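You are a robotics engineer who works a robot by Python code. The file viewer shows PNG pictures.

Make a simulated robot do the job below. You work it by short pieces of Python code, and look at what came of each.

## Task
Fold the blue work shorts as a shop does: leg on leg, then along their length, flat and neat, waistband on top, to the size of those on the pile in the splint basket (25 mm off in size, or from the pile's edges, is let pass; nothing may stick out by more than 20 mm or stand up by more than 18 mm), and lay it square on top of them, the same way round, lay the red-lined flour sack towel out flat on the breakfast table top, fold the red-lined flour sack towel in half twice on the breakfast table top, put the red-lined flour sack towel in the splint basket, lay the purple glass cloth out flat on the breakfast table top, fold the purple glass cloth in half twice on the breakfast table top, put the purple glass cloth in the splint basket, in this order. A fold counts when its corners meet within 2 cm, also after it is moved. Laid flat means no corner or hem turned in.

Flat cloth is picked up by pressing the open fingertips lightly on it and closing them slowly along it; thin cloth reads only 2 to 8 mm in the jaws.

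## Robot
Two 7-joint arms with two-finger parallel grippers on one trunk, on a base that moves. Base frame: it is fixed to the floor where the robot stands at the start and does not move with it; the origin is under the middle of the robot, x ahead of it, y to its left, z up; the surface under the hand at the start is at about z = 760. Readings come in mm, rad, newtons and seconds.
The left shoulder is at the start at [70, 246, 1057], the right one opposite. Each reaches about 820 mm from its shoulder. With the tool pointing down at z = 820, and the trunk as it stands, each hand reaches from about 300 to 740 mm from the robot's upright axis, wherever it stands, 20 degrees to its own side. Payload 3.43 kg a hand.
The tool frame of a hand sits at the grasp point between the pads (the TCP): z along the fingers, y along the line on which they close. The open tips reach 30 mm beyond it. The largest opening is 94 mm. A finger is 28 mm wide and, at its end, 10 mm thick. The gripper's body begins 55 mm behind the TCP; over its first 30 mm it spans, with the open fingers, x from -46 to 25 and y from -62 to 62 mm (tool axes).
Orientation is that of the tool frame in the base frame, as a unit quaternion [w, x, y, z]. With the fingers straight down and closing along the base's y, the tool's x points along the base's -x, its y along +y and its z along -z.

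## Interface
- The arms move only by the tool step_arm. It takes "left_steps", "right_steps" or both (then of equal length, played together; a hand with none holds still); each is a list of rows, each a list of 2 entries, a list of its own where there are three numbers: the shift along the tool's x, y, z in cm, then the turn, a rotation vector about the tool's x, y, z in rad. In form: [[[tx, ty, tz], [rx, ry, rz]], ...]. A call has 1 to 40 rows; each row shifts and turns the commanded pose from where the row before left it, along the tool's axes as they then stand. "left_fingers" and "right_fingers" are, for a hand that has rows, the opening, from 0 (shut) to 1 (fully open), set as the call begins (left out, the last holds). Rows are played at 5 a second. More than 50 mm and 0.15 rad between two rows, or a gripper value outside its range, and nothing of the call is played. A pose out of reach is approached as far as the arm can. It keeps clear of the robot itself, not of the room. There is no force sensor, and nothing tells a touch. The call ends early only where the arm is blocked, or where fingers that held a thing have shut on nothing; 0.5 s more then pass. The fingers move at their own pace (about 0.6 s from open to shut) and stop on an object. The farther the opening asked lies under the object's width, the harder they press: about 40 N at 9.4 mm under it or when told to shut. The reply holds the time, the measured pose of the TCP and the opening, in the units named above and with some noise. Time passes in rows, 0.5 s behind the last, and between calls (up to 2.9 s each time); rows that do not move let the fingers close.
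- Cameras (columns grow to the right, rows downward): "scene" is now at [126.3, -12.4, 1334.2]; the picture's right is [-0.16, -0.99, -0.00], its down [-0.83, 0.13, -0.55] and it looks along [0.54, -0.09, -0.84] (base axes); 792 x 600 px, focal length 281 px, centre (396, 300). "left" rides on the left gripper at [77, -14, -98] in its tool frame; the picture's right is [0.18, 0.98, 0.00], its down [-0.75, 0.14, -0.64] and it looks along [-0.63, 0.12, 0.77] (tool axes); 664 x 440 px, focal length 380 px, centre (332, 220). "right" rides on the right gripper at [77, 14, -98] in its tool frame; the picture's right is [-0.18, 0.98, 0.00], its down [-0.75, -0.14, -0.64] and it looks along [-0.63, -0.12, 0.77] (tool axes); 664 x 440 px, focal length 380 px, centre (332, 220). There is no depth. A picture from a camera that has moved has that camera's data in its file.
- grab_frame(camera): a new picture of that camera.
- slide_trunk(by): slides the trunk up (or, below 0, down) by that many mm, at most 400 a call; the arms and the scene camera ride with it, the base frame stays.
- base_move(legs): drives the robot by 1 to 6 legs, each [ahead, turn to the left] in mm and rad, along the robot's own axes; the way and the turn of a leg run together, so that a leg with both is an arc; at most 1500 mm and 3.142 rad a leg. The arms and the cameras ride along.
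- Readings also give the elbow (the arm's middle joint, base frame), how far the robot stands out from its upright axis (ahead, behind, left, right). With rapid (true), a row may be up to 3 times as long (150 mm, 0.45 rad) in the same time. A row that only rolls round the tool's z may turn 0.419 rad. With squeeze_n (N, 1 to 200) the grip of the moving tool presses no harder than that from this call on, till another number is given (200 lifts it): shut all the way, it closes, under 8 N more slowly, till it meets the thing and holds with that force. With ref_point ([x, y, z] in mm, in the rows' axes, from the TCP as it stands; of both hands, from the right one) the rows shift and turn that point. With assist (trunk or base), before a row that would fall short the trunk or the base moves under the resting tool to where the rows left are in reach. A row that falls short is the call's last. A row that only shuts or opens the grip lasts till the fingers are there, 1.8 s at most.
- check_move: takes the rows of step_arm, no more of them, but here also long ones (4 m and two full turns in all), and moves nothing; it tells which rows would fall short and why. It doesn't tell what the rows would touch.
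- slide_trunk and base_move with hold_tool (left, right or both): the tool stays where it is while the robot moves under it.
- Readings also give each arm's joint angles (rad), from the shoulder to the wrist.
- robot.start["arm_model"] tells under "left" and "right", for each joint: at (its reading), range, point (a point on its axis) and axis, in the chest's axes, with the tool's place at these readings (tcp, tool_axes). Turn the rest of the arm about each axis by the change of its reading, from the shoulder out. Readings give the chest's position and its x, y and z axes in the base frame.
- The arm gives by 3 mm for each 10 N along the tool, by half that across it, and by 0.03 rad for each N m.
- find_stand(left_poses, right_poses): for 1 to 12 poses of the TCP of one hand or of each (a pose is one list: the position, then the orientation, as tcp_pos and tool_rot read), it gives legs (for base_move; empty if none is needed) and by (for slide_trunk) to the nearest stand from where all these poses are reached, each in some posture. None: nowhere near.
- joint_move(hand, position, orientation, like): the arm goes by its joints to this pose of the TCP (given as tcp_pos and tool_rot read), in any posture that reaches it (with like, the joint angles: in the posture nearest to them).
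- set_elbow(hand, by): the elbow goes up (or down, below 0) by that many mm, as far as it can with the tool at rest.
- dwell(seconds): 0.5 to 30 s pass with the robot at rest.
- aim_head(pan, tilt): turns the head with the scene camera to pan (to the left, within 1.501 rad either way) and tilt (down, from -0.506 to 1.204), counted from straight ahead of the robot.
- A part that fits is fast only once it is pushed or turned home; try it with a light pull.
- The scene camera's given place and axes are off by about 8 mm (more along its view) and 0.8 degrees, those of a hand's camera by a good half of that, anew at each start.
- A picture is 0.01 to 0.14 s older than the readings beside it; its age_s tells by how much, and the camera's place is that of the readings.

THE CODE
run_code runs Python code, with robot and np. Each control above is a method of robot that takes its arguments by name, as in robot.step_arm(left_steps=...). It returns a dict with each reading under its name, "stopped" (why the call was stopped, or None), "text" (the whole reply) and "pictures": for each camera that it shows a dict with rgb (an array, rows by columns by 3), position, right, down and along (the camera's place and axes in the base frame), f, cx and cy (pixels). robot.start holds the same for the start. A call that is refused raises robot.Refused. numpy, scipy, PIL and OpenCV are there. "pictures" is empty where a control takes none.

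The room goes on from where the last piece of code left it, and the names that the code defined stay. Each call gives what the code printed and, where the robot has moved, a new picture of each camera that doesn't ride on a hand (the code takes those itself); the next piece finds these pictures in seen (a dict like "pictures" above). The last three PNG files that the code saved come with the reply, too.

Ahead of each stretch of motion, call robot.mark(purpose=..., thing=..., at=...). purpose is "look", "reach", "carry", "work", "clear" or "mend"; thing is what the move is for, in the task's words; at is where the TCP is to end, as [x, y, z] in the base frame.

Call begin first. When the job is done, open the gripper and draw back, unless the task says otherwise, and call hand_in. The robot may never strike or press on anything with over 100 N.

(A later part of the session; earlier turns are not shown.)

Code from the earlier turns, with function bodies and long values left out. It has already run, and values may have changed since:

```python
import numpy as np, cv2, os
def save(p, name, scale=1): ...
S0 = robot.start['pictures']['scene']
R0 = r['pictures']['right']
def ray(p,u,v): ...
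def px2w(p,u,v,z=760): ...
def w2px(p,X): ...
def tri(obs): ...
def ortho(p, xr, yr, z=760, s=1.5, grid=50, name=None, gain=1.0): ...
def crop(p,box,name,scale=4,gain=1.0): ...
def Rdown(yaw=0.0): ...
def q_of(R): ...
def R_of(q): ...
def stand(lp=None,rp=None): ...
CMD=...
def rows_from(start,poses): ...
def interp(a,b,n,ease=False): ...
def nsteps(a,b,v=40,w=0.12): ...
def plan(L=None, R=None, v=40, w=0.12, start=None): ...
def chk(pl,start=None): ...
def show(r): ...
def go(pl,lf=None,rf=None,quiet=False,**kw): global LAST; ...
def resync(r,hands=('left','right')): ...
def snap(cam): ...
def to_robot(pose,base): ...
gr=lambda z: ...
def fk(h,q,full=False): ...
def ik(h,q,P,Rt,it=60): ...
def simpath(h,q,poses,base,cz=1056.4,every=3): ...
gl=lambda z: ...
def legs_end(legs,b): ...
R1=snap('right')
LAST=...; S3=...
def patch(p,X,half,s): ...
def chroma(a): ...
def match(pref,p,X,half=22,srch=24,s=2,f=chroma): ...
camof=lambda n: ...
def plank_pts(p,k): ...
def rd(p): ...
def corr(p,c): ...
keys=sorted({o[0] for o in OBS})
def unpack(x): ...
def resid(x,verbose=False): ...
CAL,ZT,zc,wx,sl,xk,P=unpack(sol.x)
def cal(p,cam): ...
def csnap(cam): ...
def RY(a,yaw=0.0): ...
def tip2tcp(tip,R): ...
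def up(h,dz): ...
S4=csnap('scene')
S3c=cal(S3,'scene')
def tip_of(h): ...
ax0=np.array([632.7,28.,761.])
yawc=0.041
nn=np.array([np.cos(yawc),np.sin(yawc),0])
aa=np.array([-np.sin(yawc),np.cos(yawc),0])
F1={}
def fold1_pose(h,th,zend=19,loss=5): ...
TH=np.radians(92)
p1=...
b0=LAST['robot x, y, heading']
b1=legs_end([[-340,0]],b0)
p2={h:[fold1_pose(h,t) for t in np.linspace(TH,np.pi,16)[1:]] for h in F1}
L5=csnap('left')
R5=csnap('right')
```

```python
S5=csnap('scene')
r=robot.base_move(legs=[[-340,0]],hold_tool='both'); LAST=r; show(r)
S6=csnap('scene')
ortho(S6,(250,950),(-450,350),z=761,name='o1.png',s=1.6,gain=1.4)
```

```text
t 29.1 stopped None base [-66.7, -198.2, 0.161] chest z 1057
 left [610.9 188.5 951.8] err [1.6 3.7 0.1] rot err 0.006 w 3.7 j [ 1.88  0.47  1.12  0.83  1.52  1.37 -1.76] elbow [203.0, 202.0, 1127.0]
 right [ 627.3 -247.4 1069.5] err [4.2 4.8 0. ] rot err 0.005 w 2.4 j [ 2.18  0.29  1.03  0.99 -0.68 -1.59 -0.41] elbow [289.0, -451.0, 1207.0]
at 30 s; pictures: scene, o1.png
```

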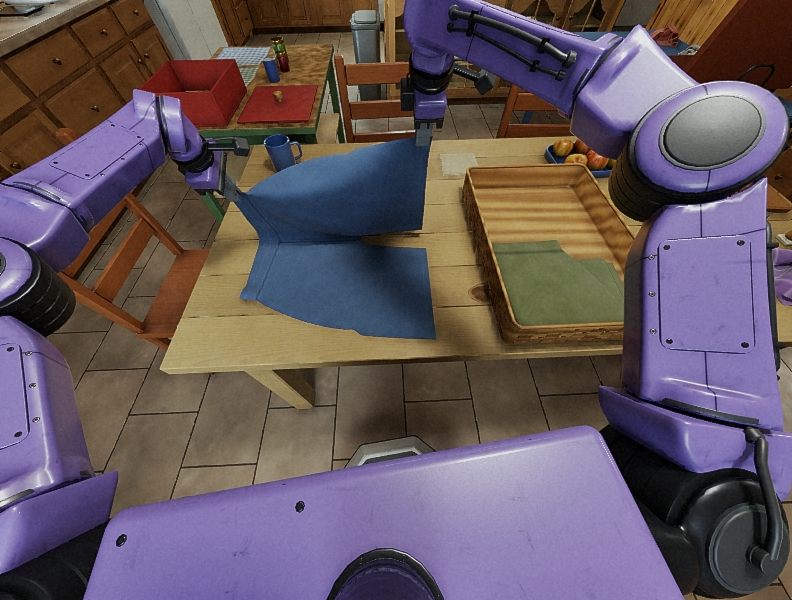

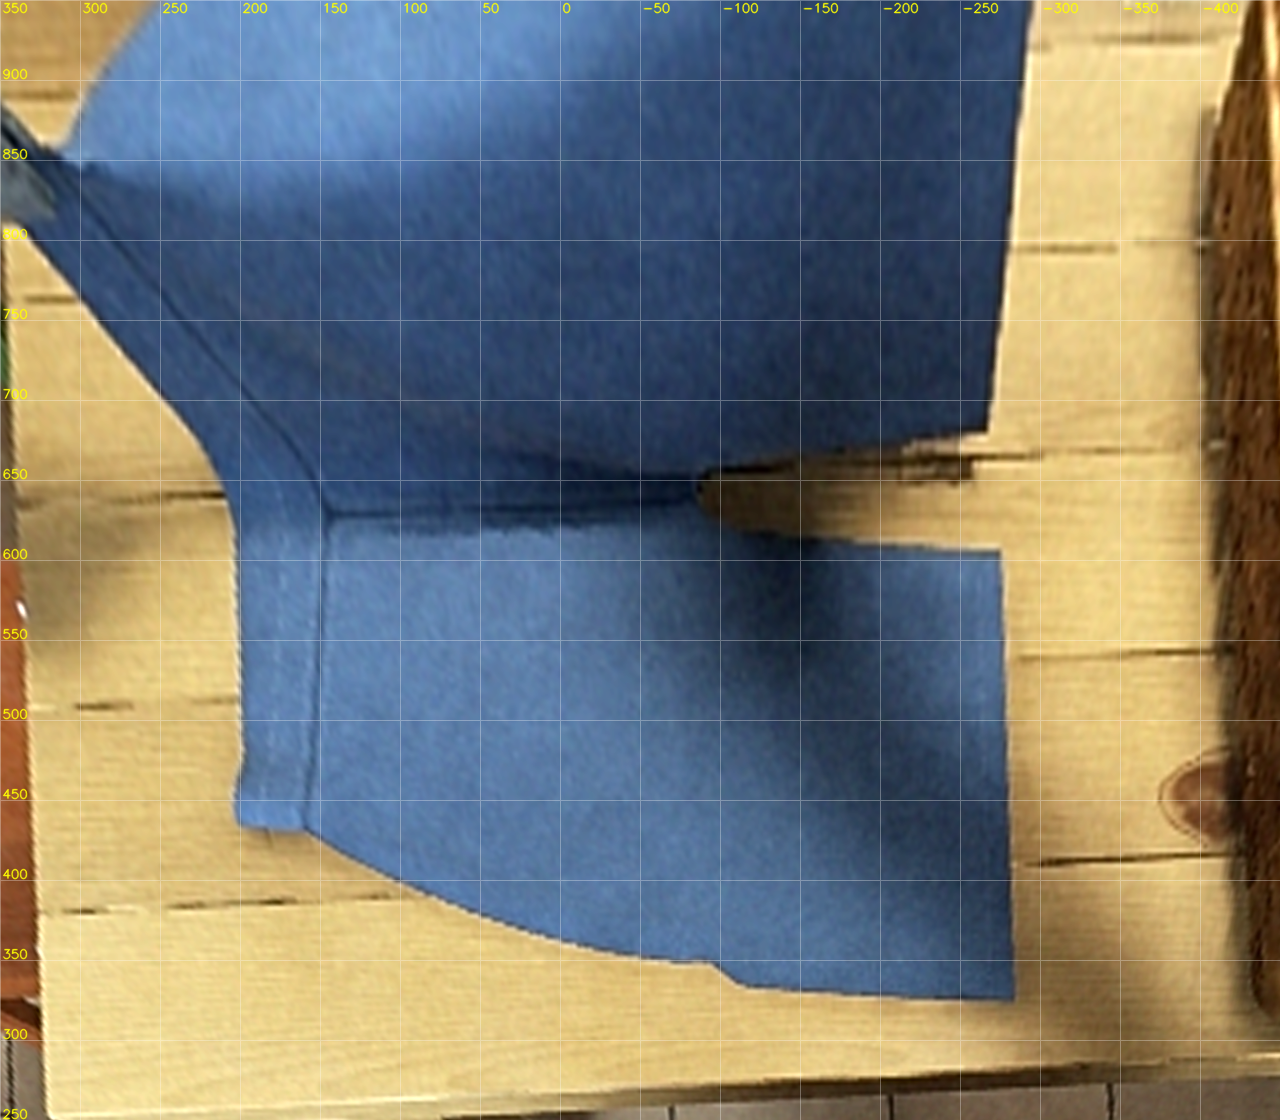

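```python
resync(LAST)
def fold1b(h,th):
    p,R=fold1_pose(h,th); u=(th-TH)/(np.pi-TH)
    tip=p+R.apply([0,0,30.])+u*np.array([-2,2.5,0] if h=='left' else [-4,1.5,0])
    return tip2tcp(tip,R)
ths=TH+(np.pi-TH)*np.array([0.04,0.1,0.17,0.25,0.33,0.41,0.49,0.57,0.65,0.73,0.8,0.86,0.91,0.95,0.98,1])
p2={h:[fold1b(h,t) for t in ths] for h in F1}
r=chk(p2)
if 'every row' in r['text']:
    go(p2)
    S7=csnap('scene');L6=csnap('left'); R6=csnap('right'); save(L6,'L.png',1.2); save(R6,'R.png',1.2)
    ortho(S7,(250,750),(-450,350),z=765,name='o1.png',s=1.8,gain=1.4)
```

```text
every row is in reach
t 33.5 stopped None base [-66.7, -198.2, 0.161] chest z 1056
 left [440.6 180.2 801.2] err [-0.1 -0.3 -0. ] rot err 0.004 w 3.7 j [ 1.83  1.21  0.92  2.02  0.46  0.78 -0.58] elbow [43.0, 334.0, 1071.0]
 right [ 336.  -261.5  801.2] err [-0.4  0.8 -0. ] rot err 0.005 w 2.4 j [ 2.2   0.25  0.63  2.49 -2.01 -1.45  1.53] elbow [289.0, -447.0, 1206.0]
at 34 s; pictures: scene, L.png, R.png, o1.png
```

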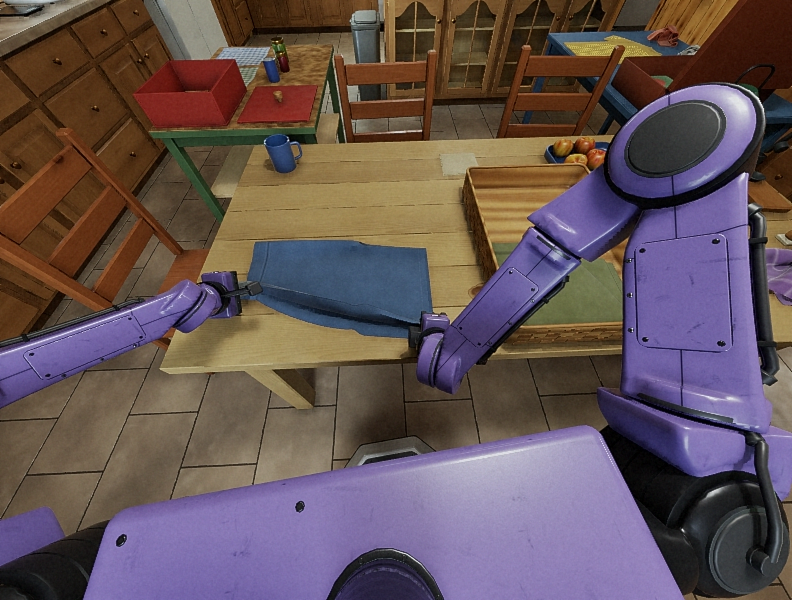

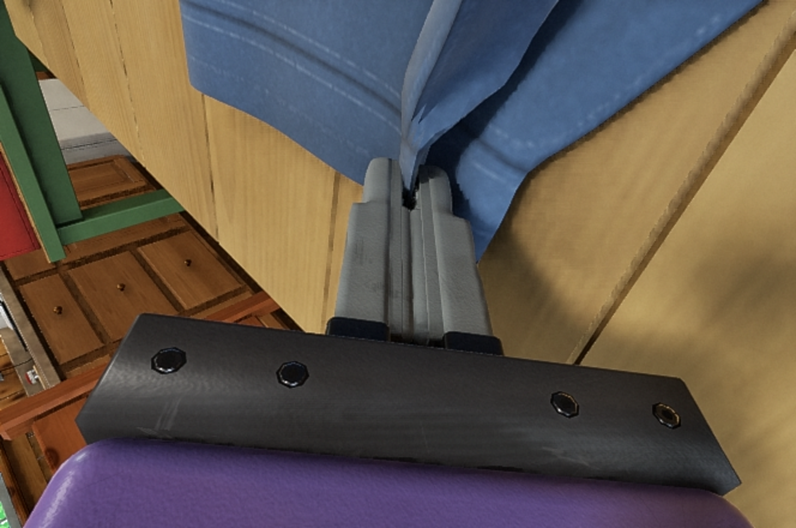

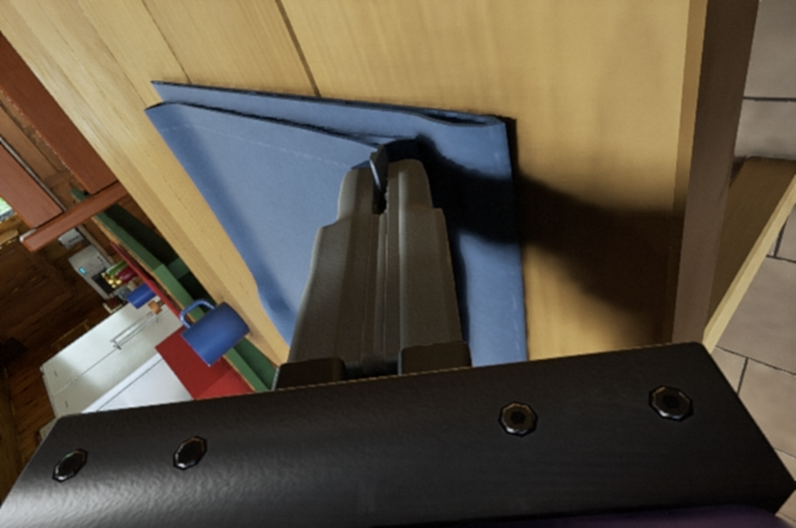

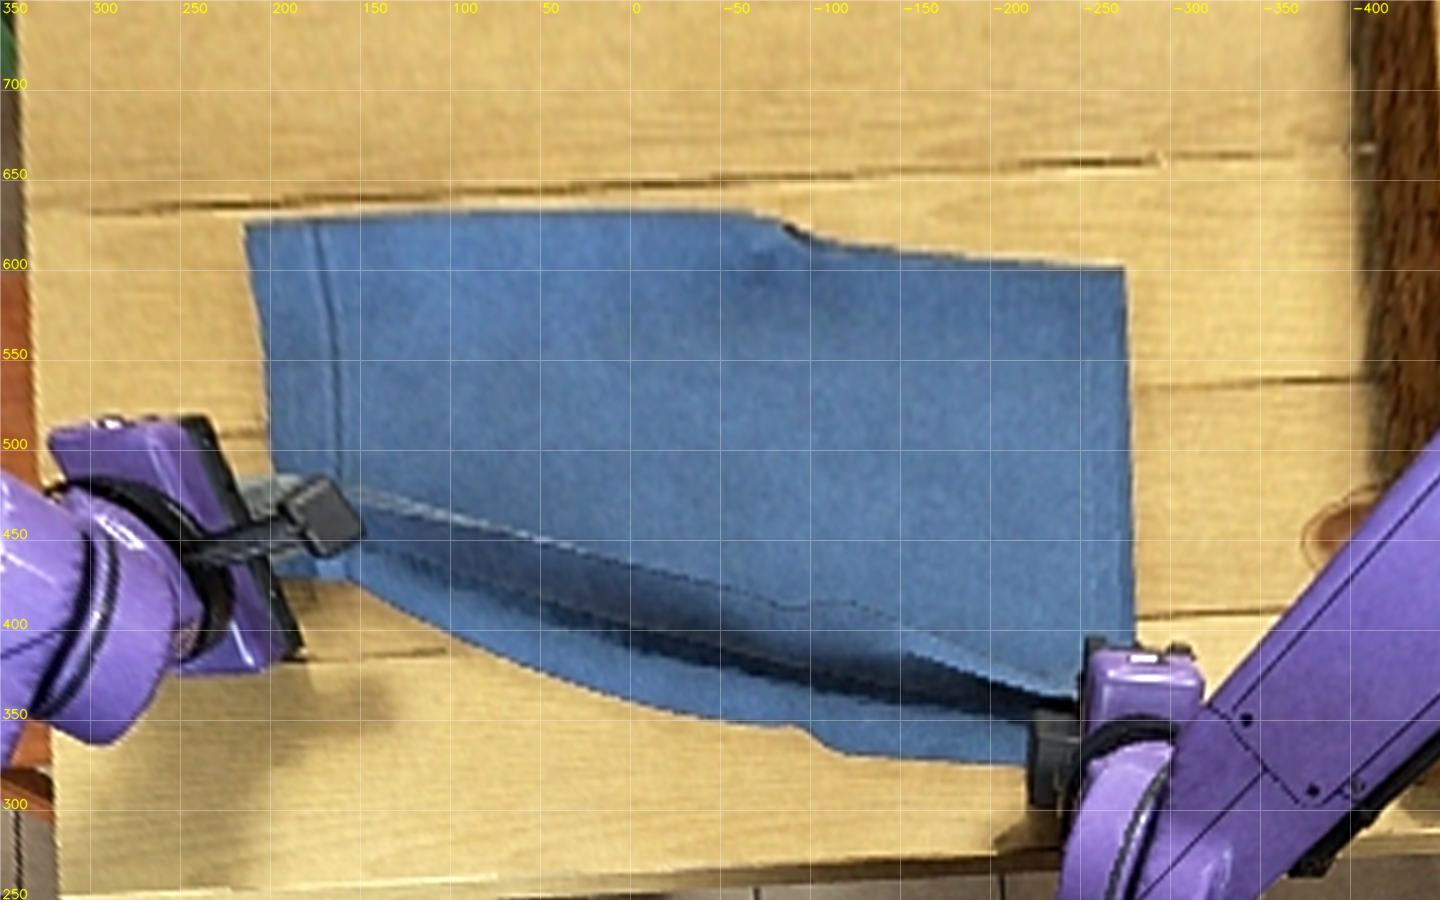

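```python
S0c=cal(S0,'scene');R0c=cal(R0,'right');R1c=cal(R1,'right')
crop(S5,(520,330,740,440),'c1.png',6,1.4); crop(S6,(455,150,645,350),'c2.png',6,1.4)
ortho(R0c,(280,720),(-900,-380),z=775,name='o1.png',s=2.4)
```

```text
at 34 s; pictures: c1.png, c2.png, o1.png
```

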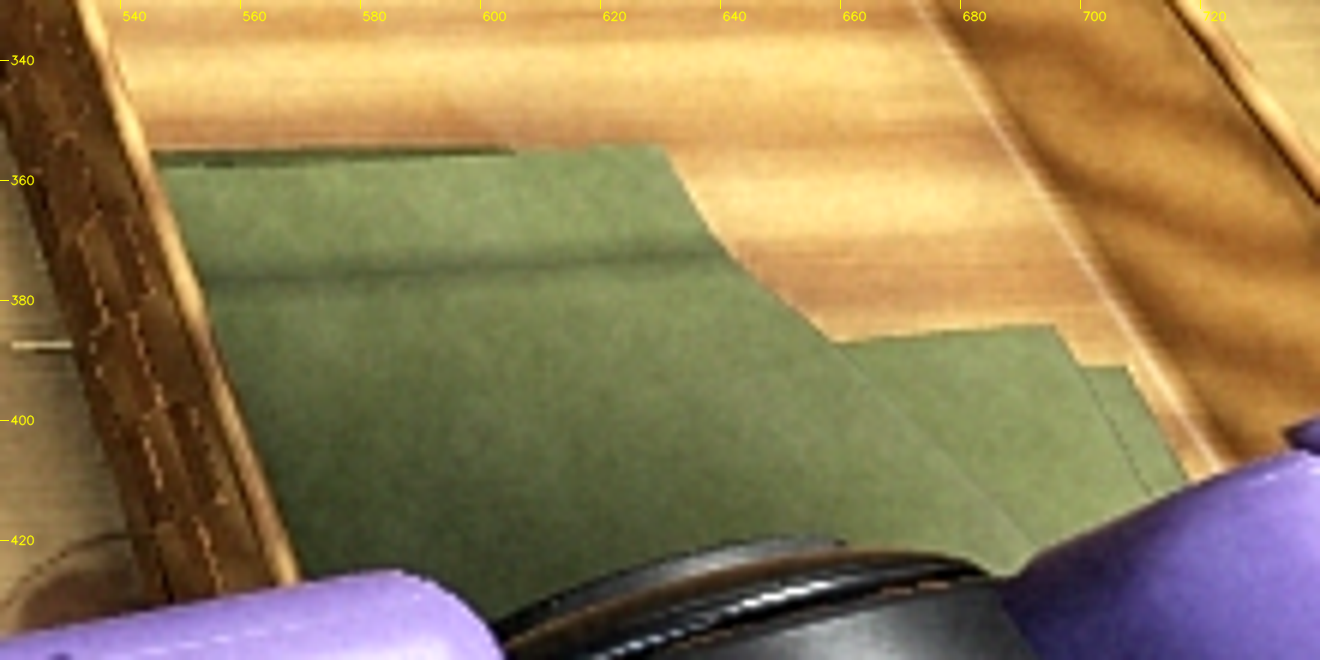

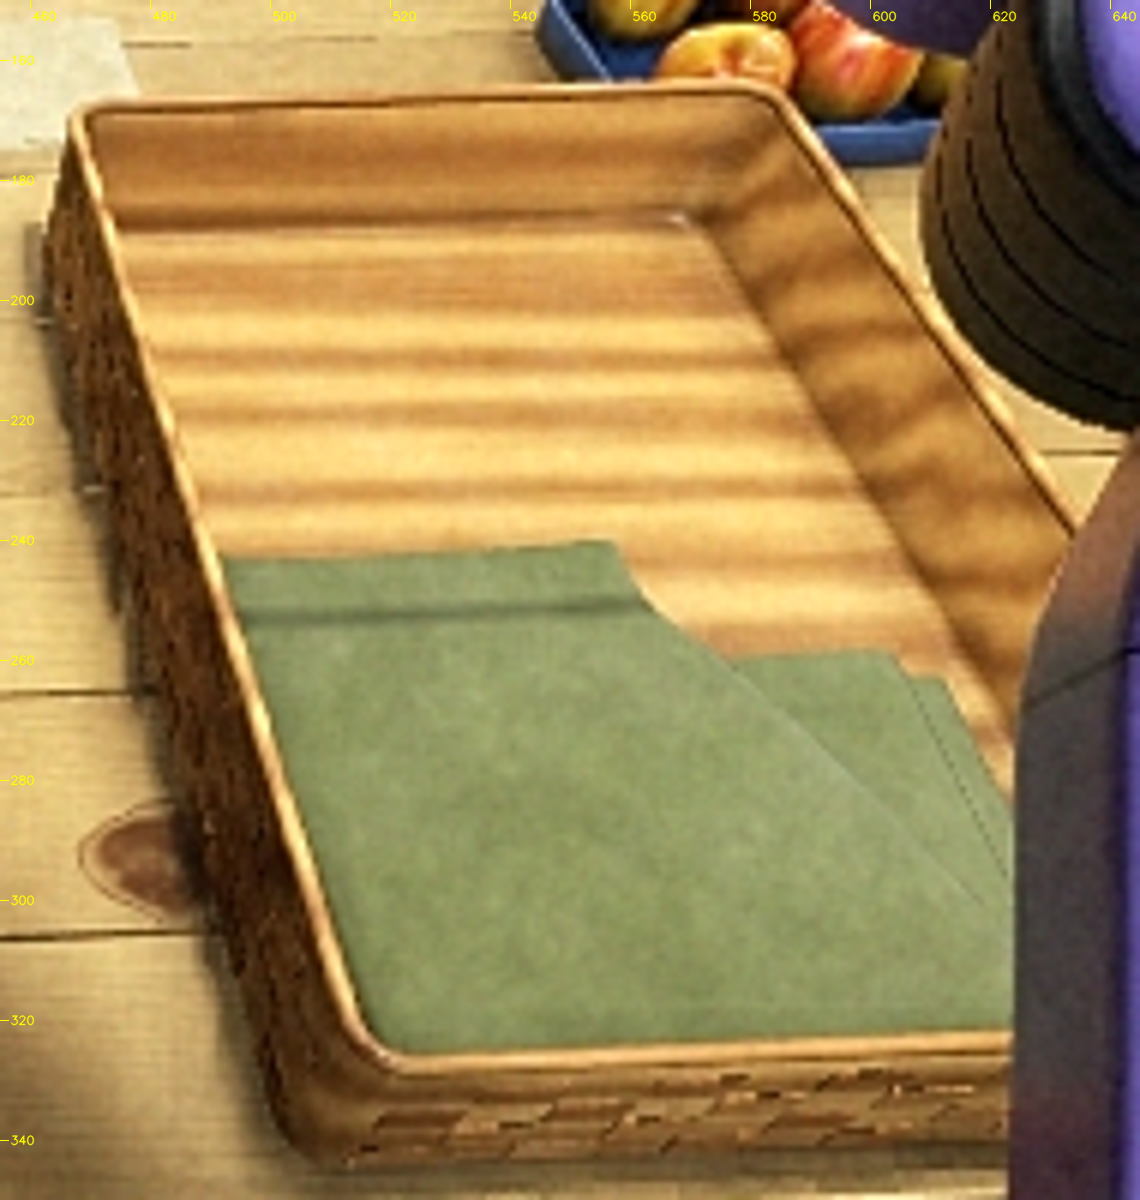

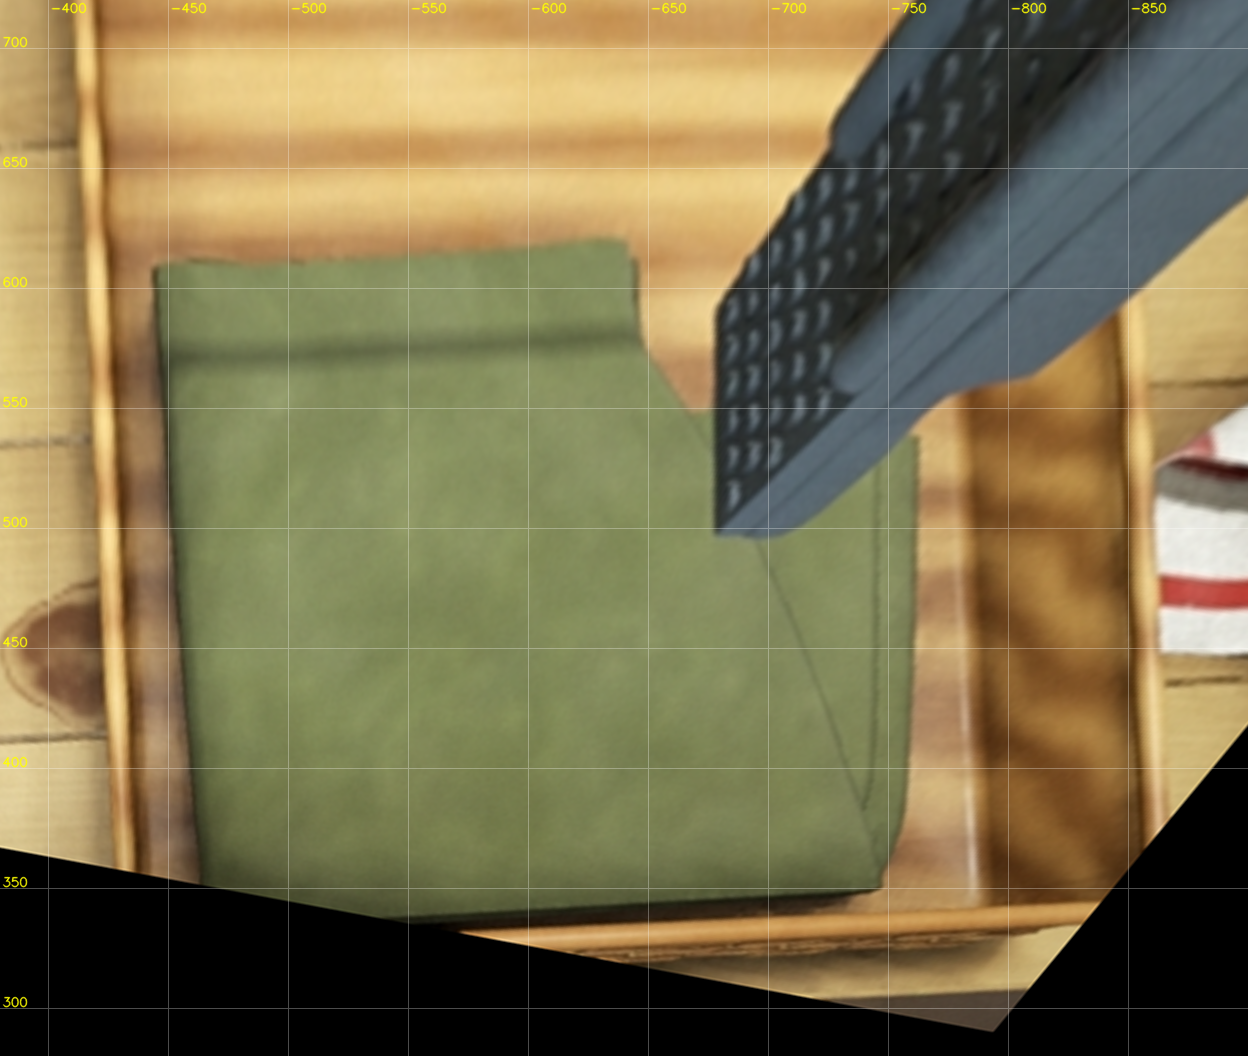

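```python
def T(name,o):
    X,res=tri(o); print(name,np.round(X,1),np.round(res,1)); return X
T('waist right corner',[(S0c,585,236),(R0c,247,224.5),(S5,630.5,354),(S6,557.3,240.3)])
T('waist seam right',[(S0c,592.5,245),(R0c,236.5,203.5),(S5,641,372),(S6,563,250.5)])
T('hem corner top',[(S0c,632,248.5),(S5,695.5,384),(S6,603.5,258.5)])
T('hem corner low',[(S0c,641,252),(R0c,149,193),(S5,708,391),(S6,612,263)])
T('floor far right',[(S0c,576,181.5),(S6,568.5,186.5),(S3c,621,263)])
T('rim far right',[(S0c,590,160),(S6,584,165),(S5,652,240)])
T('rim far left',[(S0c,484.5,174.5),(S6,467.7,168),(S5,506,250)])
T('rim near left',[(S0c,586,329),(S6,519,327)])
ortho(S6,(250,1000),(-950,-350),z=832,name='o1.png',s=1.5,gain=1.3)
ortho(S0c,(250,1000),(-950,-350),z=832,name='o2.png',s=1.5,gain=1.3)
ortho(R0c,(250,1000),(-950,-350),z=832,name='o3.png',s=1.5)
```

```text
waist right corner [ 613.4 -640.7  781.4] [1.6 3.1 1.9 3.2]
waist seam right [ 574.2 -642.3  782.8] [4.1 3.9 2.6 2.4]
hem corner top [ 547.1 -737.9  783.7] [0.8 1.1 0.5]
hem corner low [ 534.1 -758.1  780.2] [0.9 0.7 1.1 1.4]
floor far right [ 884.  -764.6  759.2] [5.8 2.8 8.3]
rim far right [ 891.3 -782.7  833.3] [1.5 1.5 2.1]
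rim far left [ 846.6 -405.4  850.9] [0.6 1.4 0.8]
rim near left [ 322.7 -449.3  826.2] [0.1 0.1]
at 34 s; pictures: o1.png, o2.png, o3.png
```

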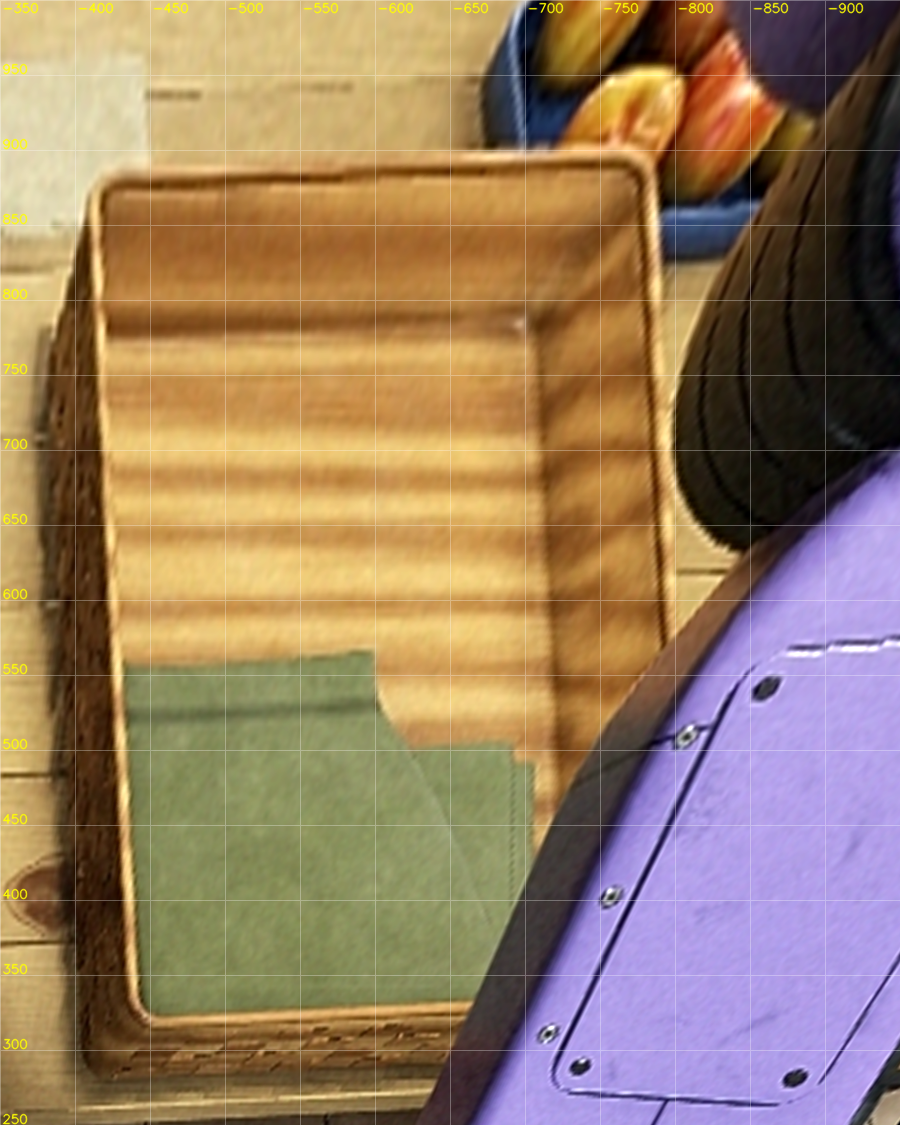

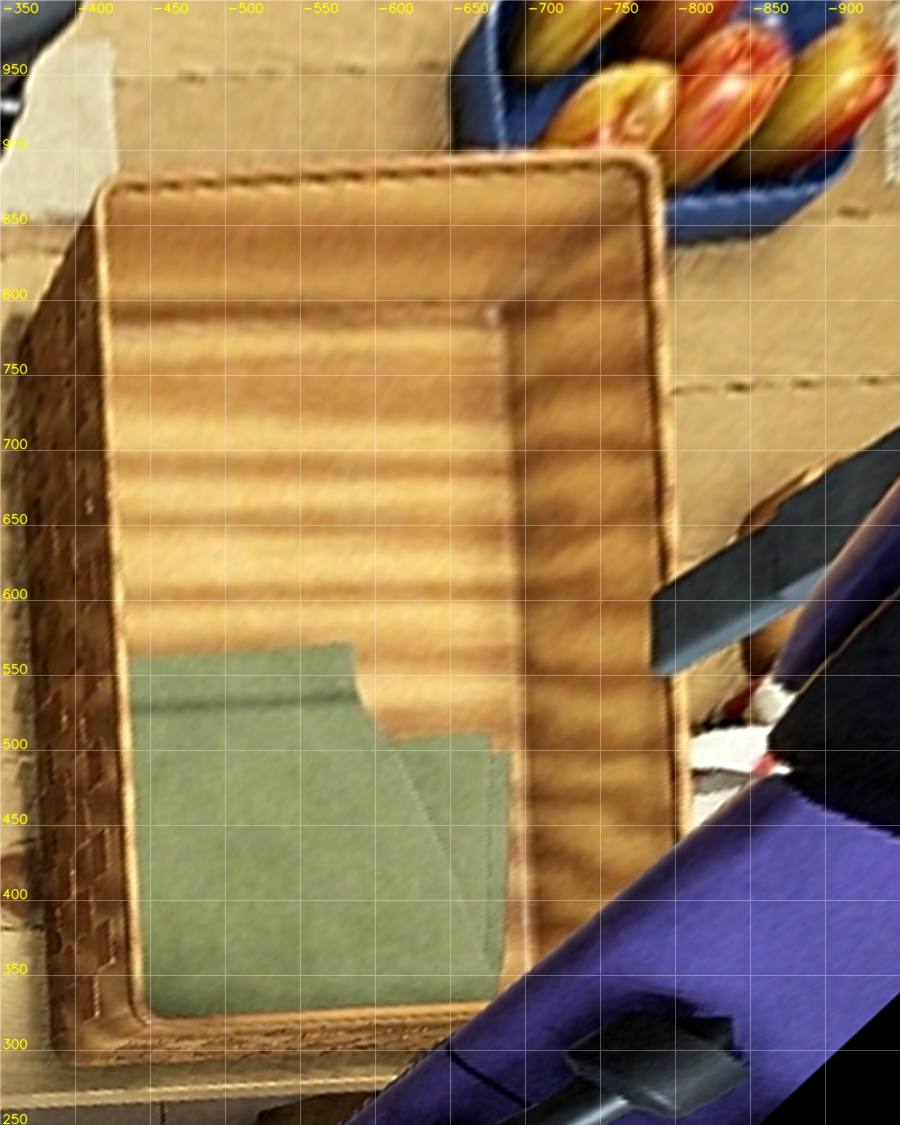

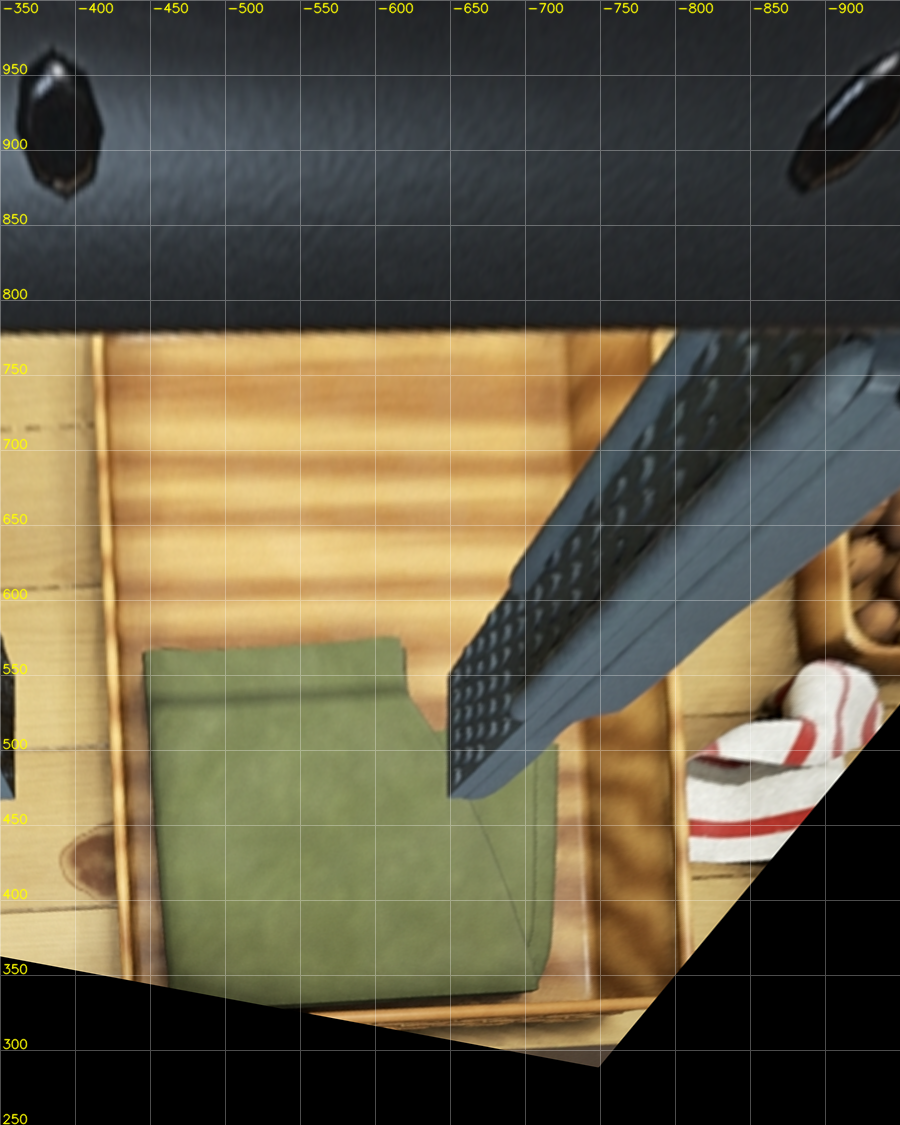

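```python
def rel(h,d,dtilt=0,yaw=0.041):
    return tip2tcp(tip_of(h)+np.array(d,float),RY(dtilt,yaw)*CMD[h][1])
wl=[rel('left',[-2,0,2]),rel('left',[-4,0,3]),rel('left',[-22,0,8],0.1),rel('left',[-42,0,22],0.28),rel('left',[-45,0,60],0.55)]
wr=[rel('right',[-2,0,2],0.01),rel('right',[-4,0,3],0.02),rel('right',[-22,2,8],0.16),rel('right',[-40,4,22],0.38),rel('right',[-40,8,60],0.65)]
pl=plan(wl,wr,v=20)
r=chk(pl)
if 'every row' in r['text']:
    robot.mark(purpose='clear',thing='blue work shorts',at=list(map(float,wr[-1][0])))
    go(pl,lf=0.28,rf=0.28)
    S8=csnap('scene');L7=csnap('left'); R7=csnap('right'); save(L7,'L.png',1.2); save(R7,'R.png',1.2)
    ortho(S8,(250,750),(-450,350),z=765,name='o1.png',s=1.8,gain=1.4)
```

```text
every row is in reach
t 36.1 stopped None base [-66.7, -198.2, 0.161] chest z 1057
 left [409.6 181.1 869.3] err [-0.3  0.   0.1] rot err 0.002 w 25.8 j [ 2.12  1.07  0.91  1.86  1.26  1.35 -1.35] elbow [68.0, 317.0, 1125.0]
 right [ 313.3 -253.1  870.2] err [-0.3  0.5  0.5] rot err 0.008 w 26.5 j [ 2.4   0.58  0.82  2.33 -1.   -1.16  0.43] elbow [247.0, -541.0, 1229.0]
at 36 s; pictures: scene, L.png, R.png, o1.png
```

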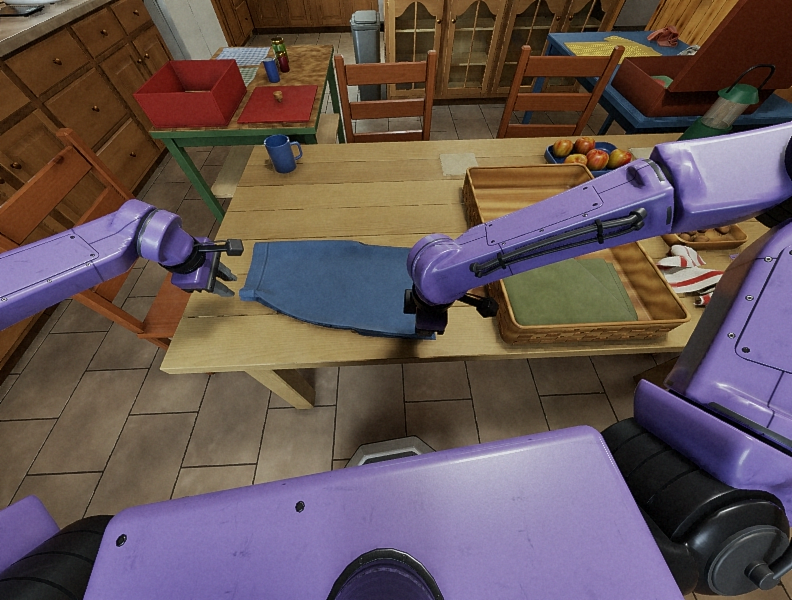

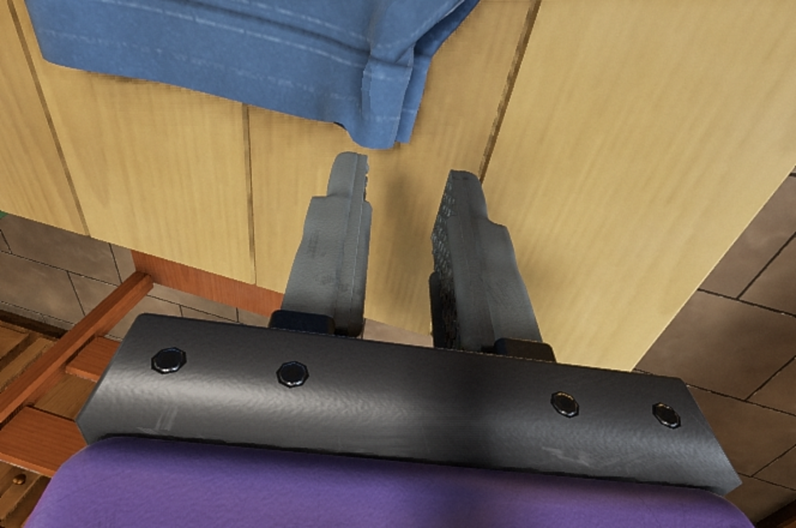

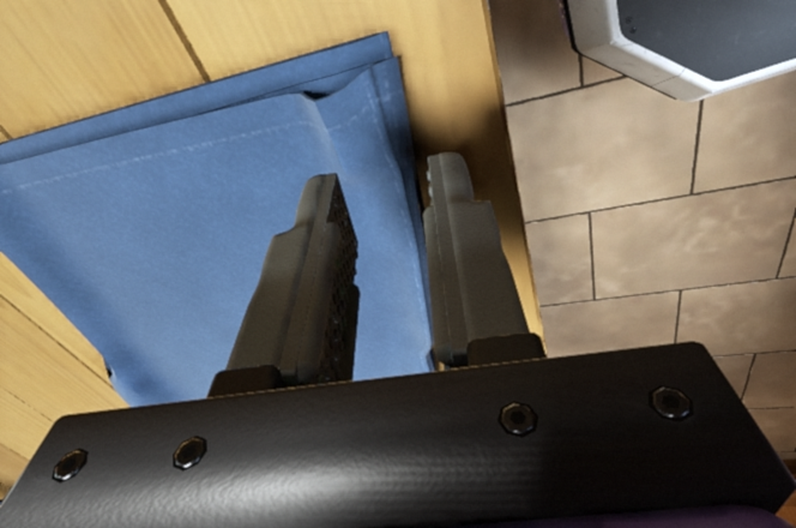

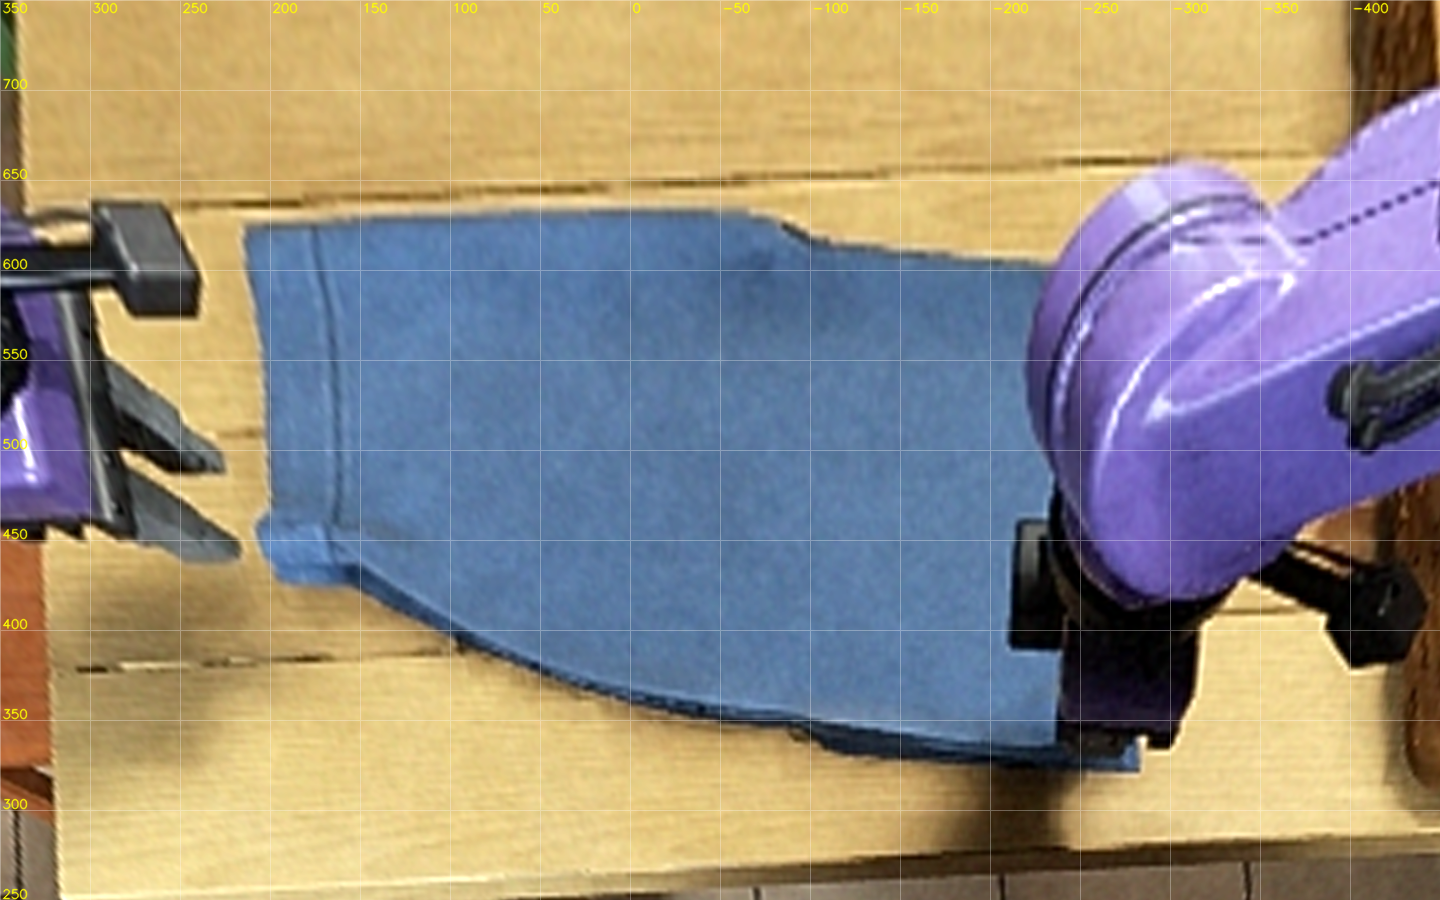

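```python
crop(L7,(220,0,420,160),'c1.png',7,1.2); crop(R7,(200,10,380,170),'c2.png',7,1.2); crop(S8,(215,230,315,330),'c3.png',10,1.4)
```

```text
at 36 s; pictures: c1.png, c2.png, c3.png
```

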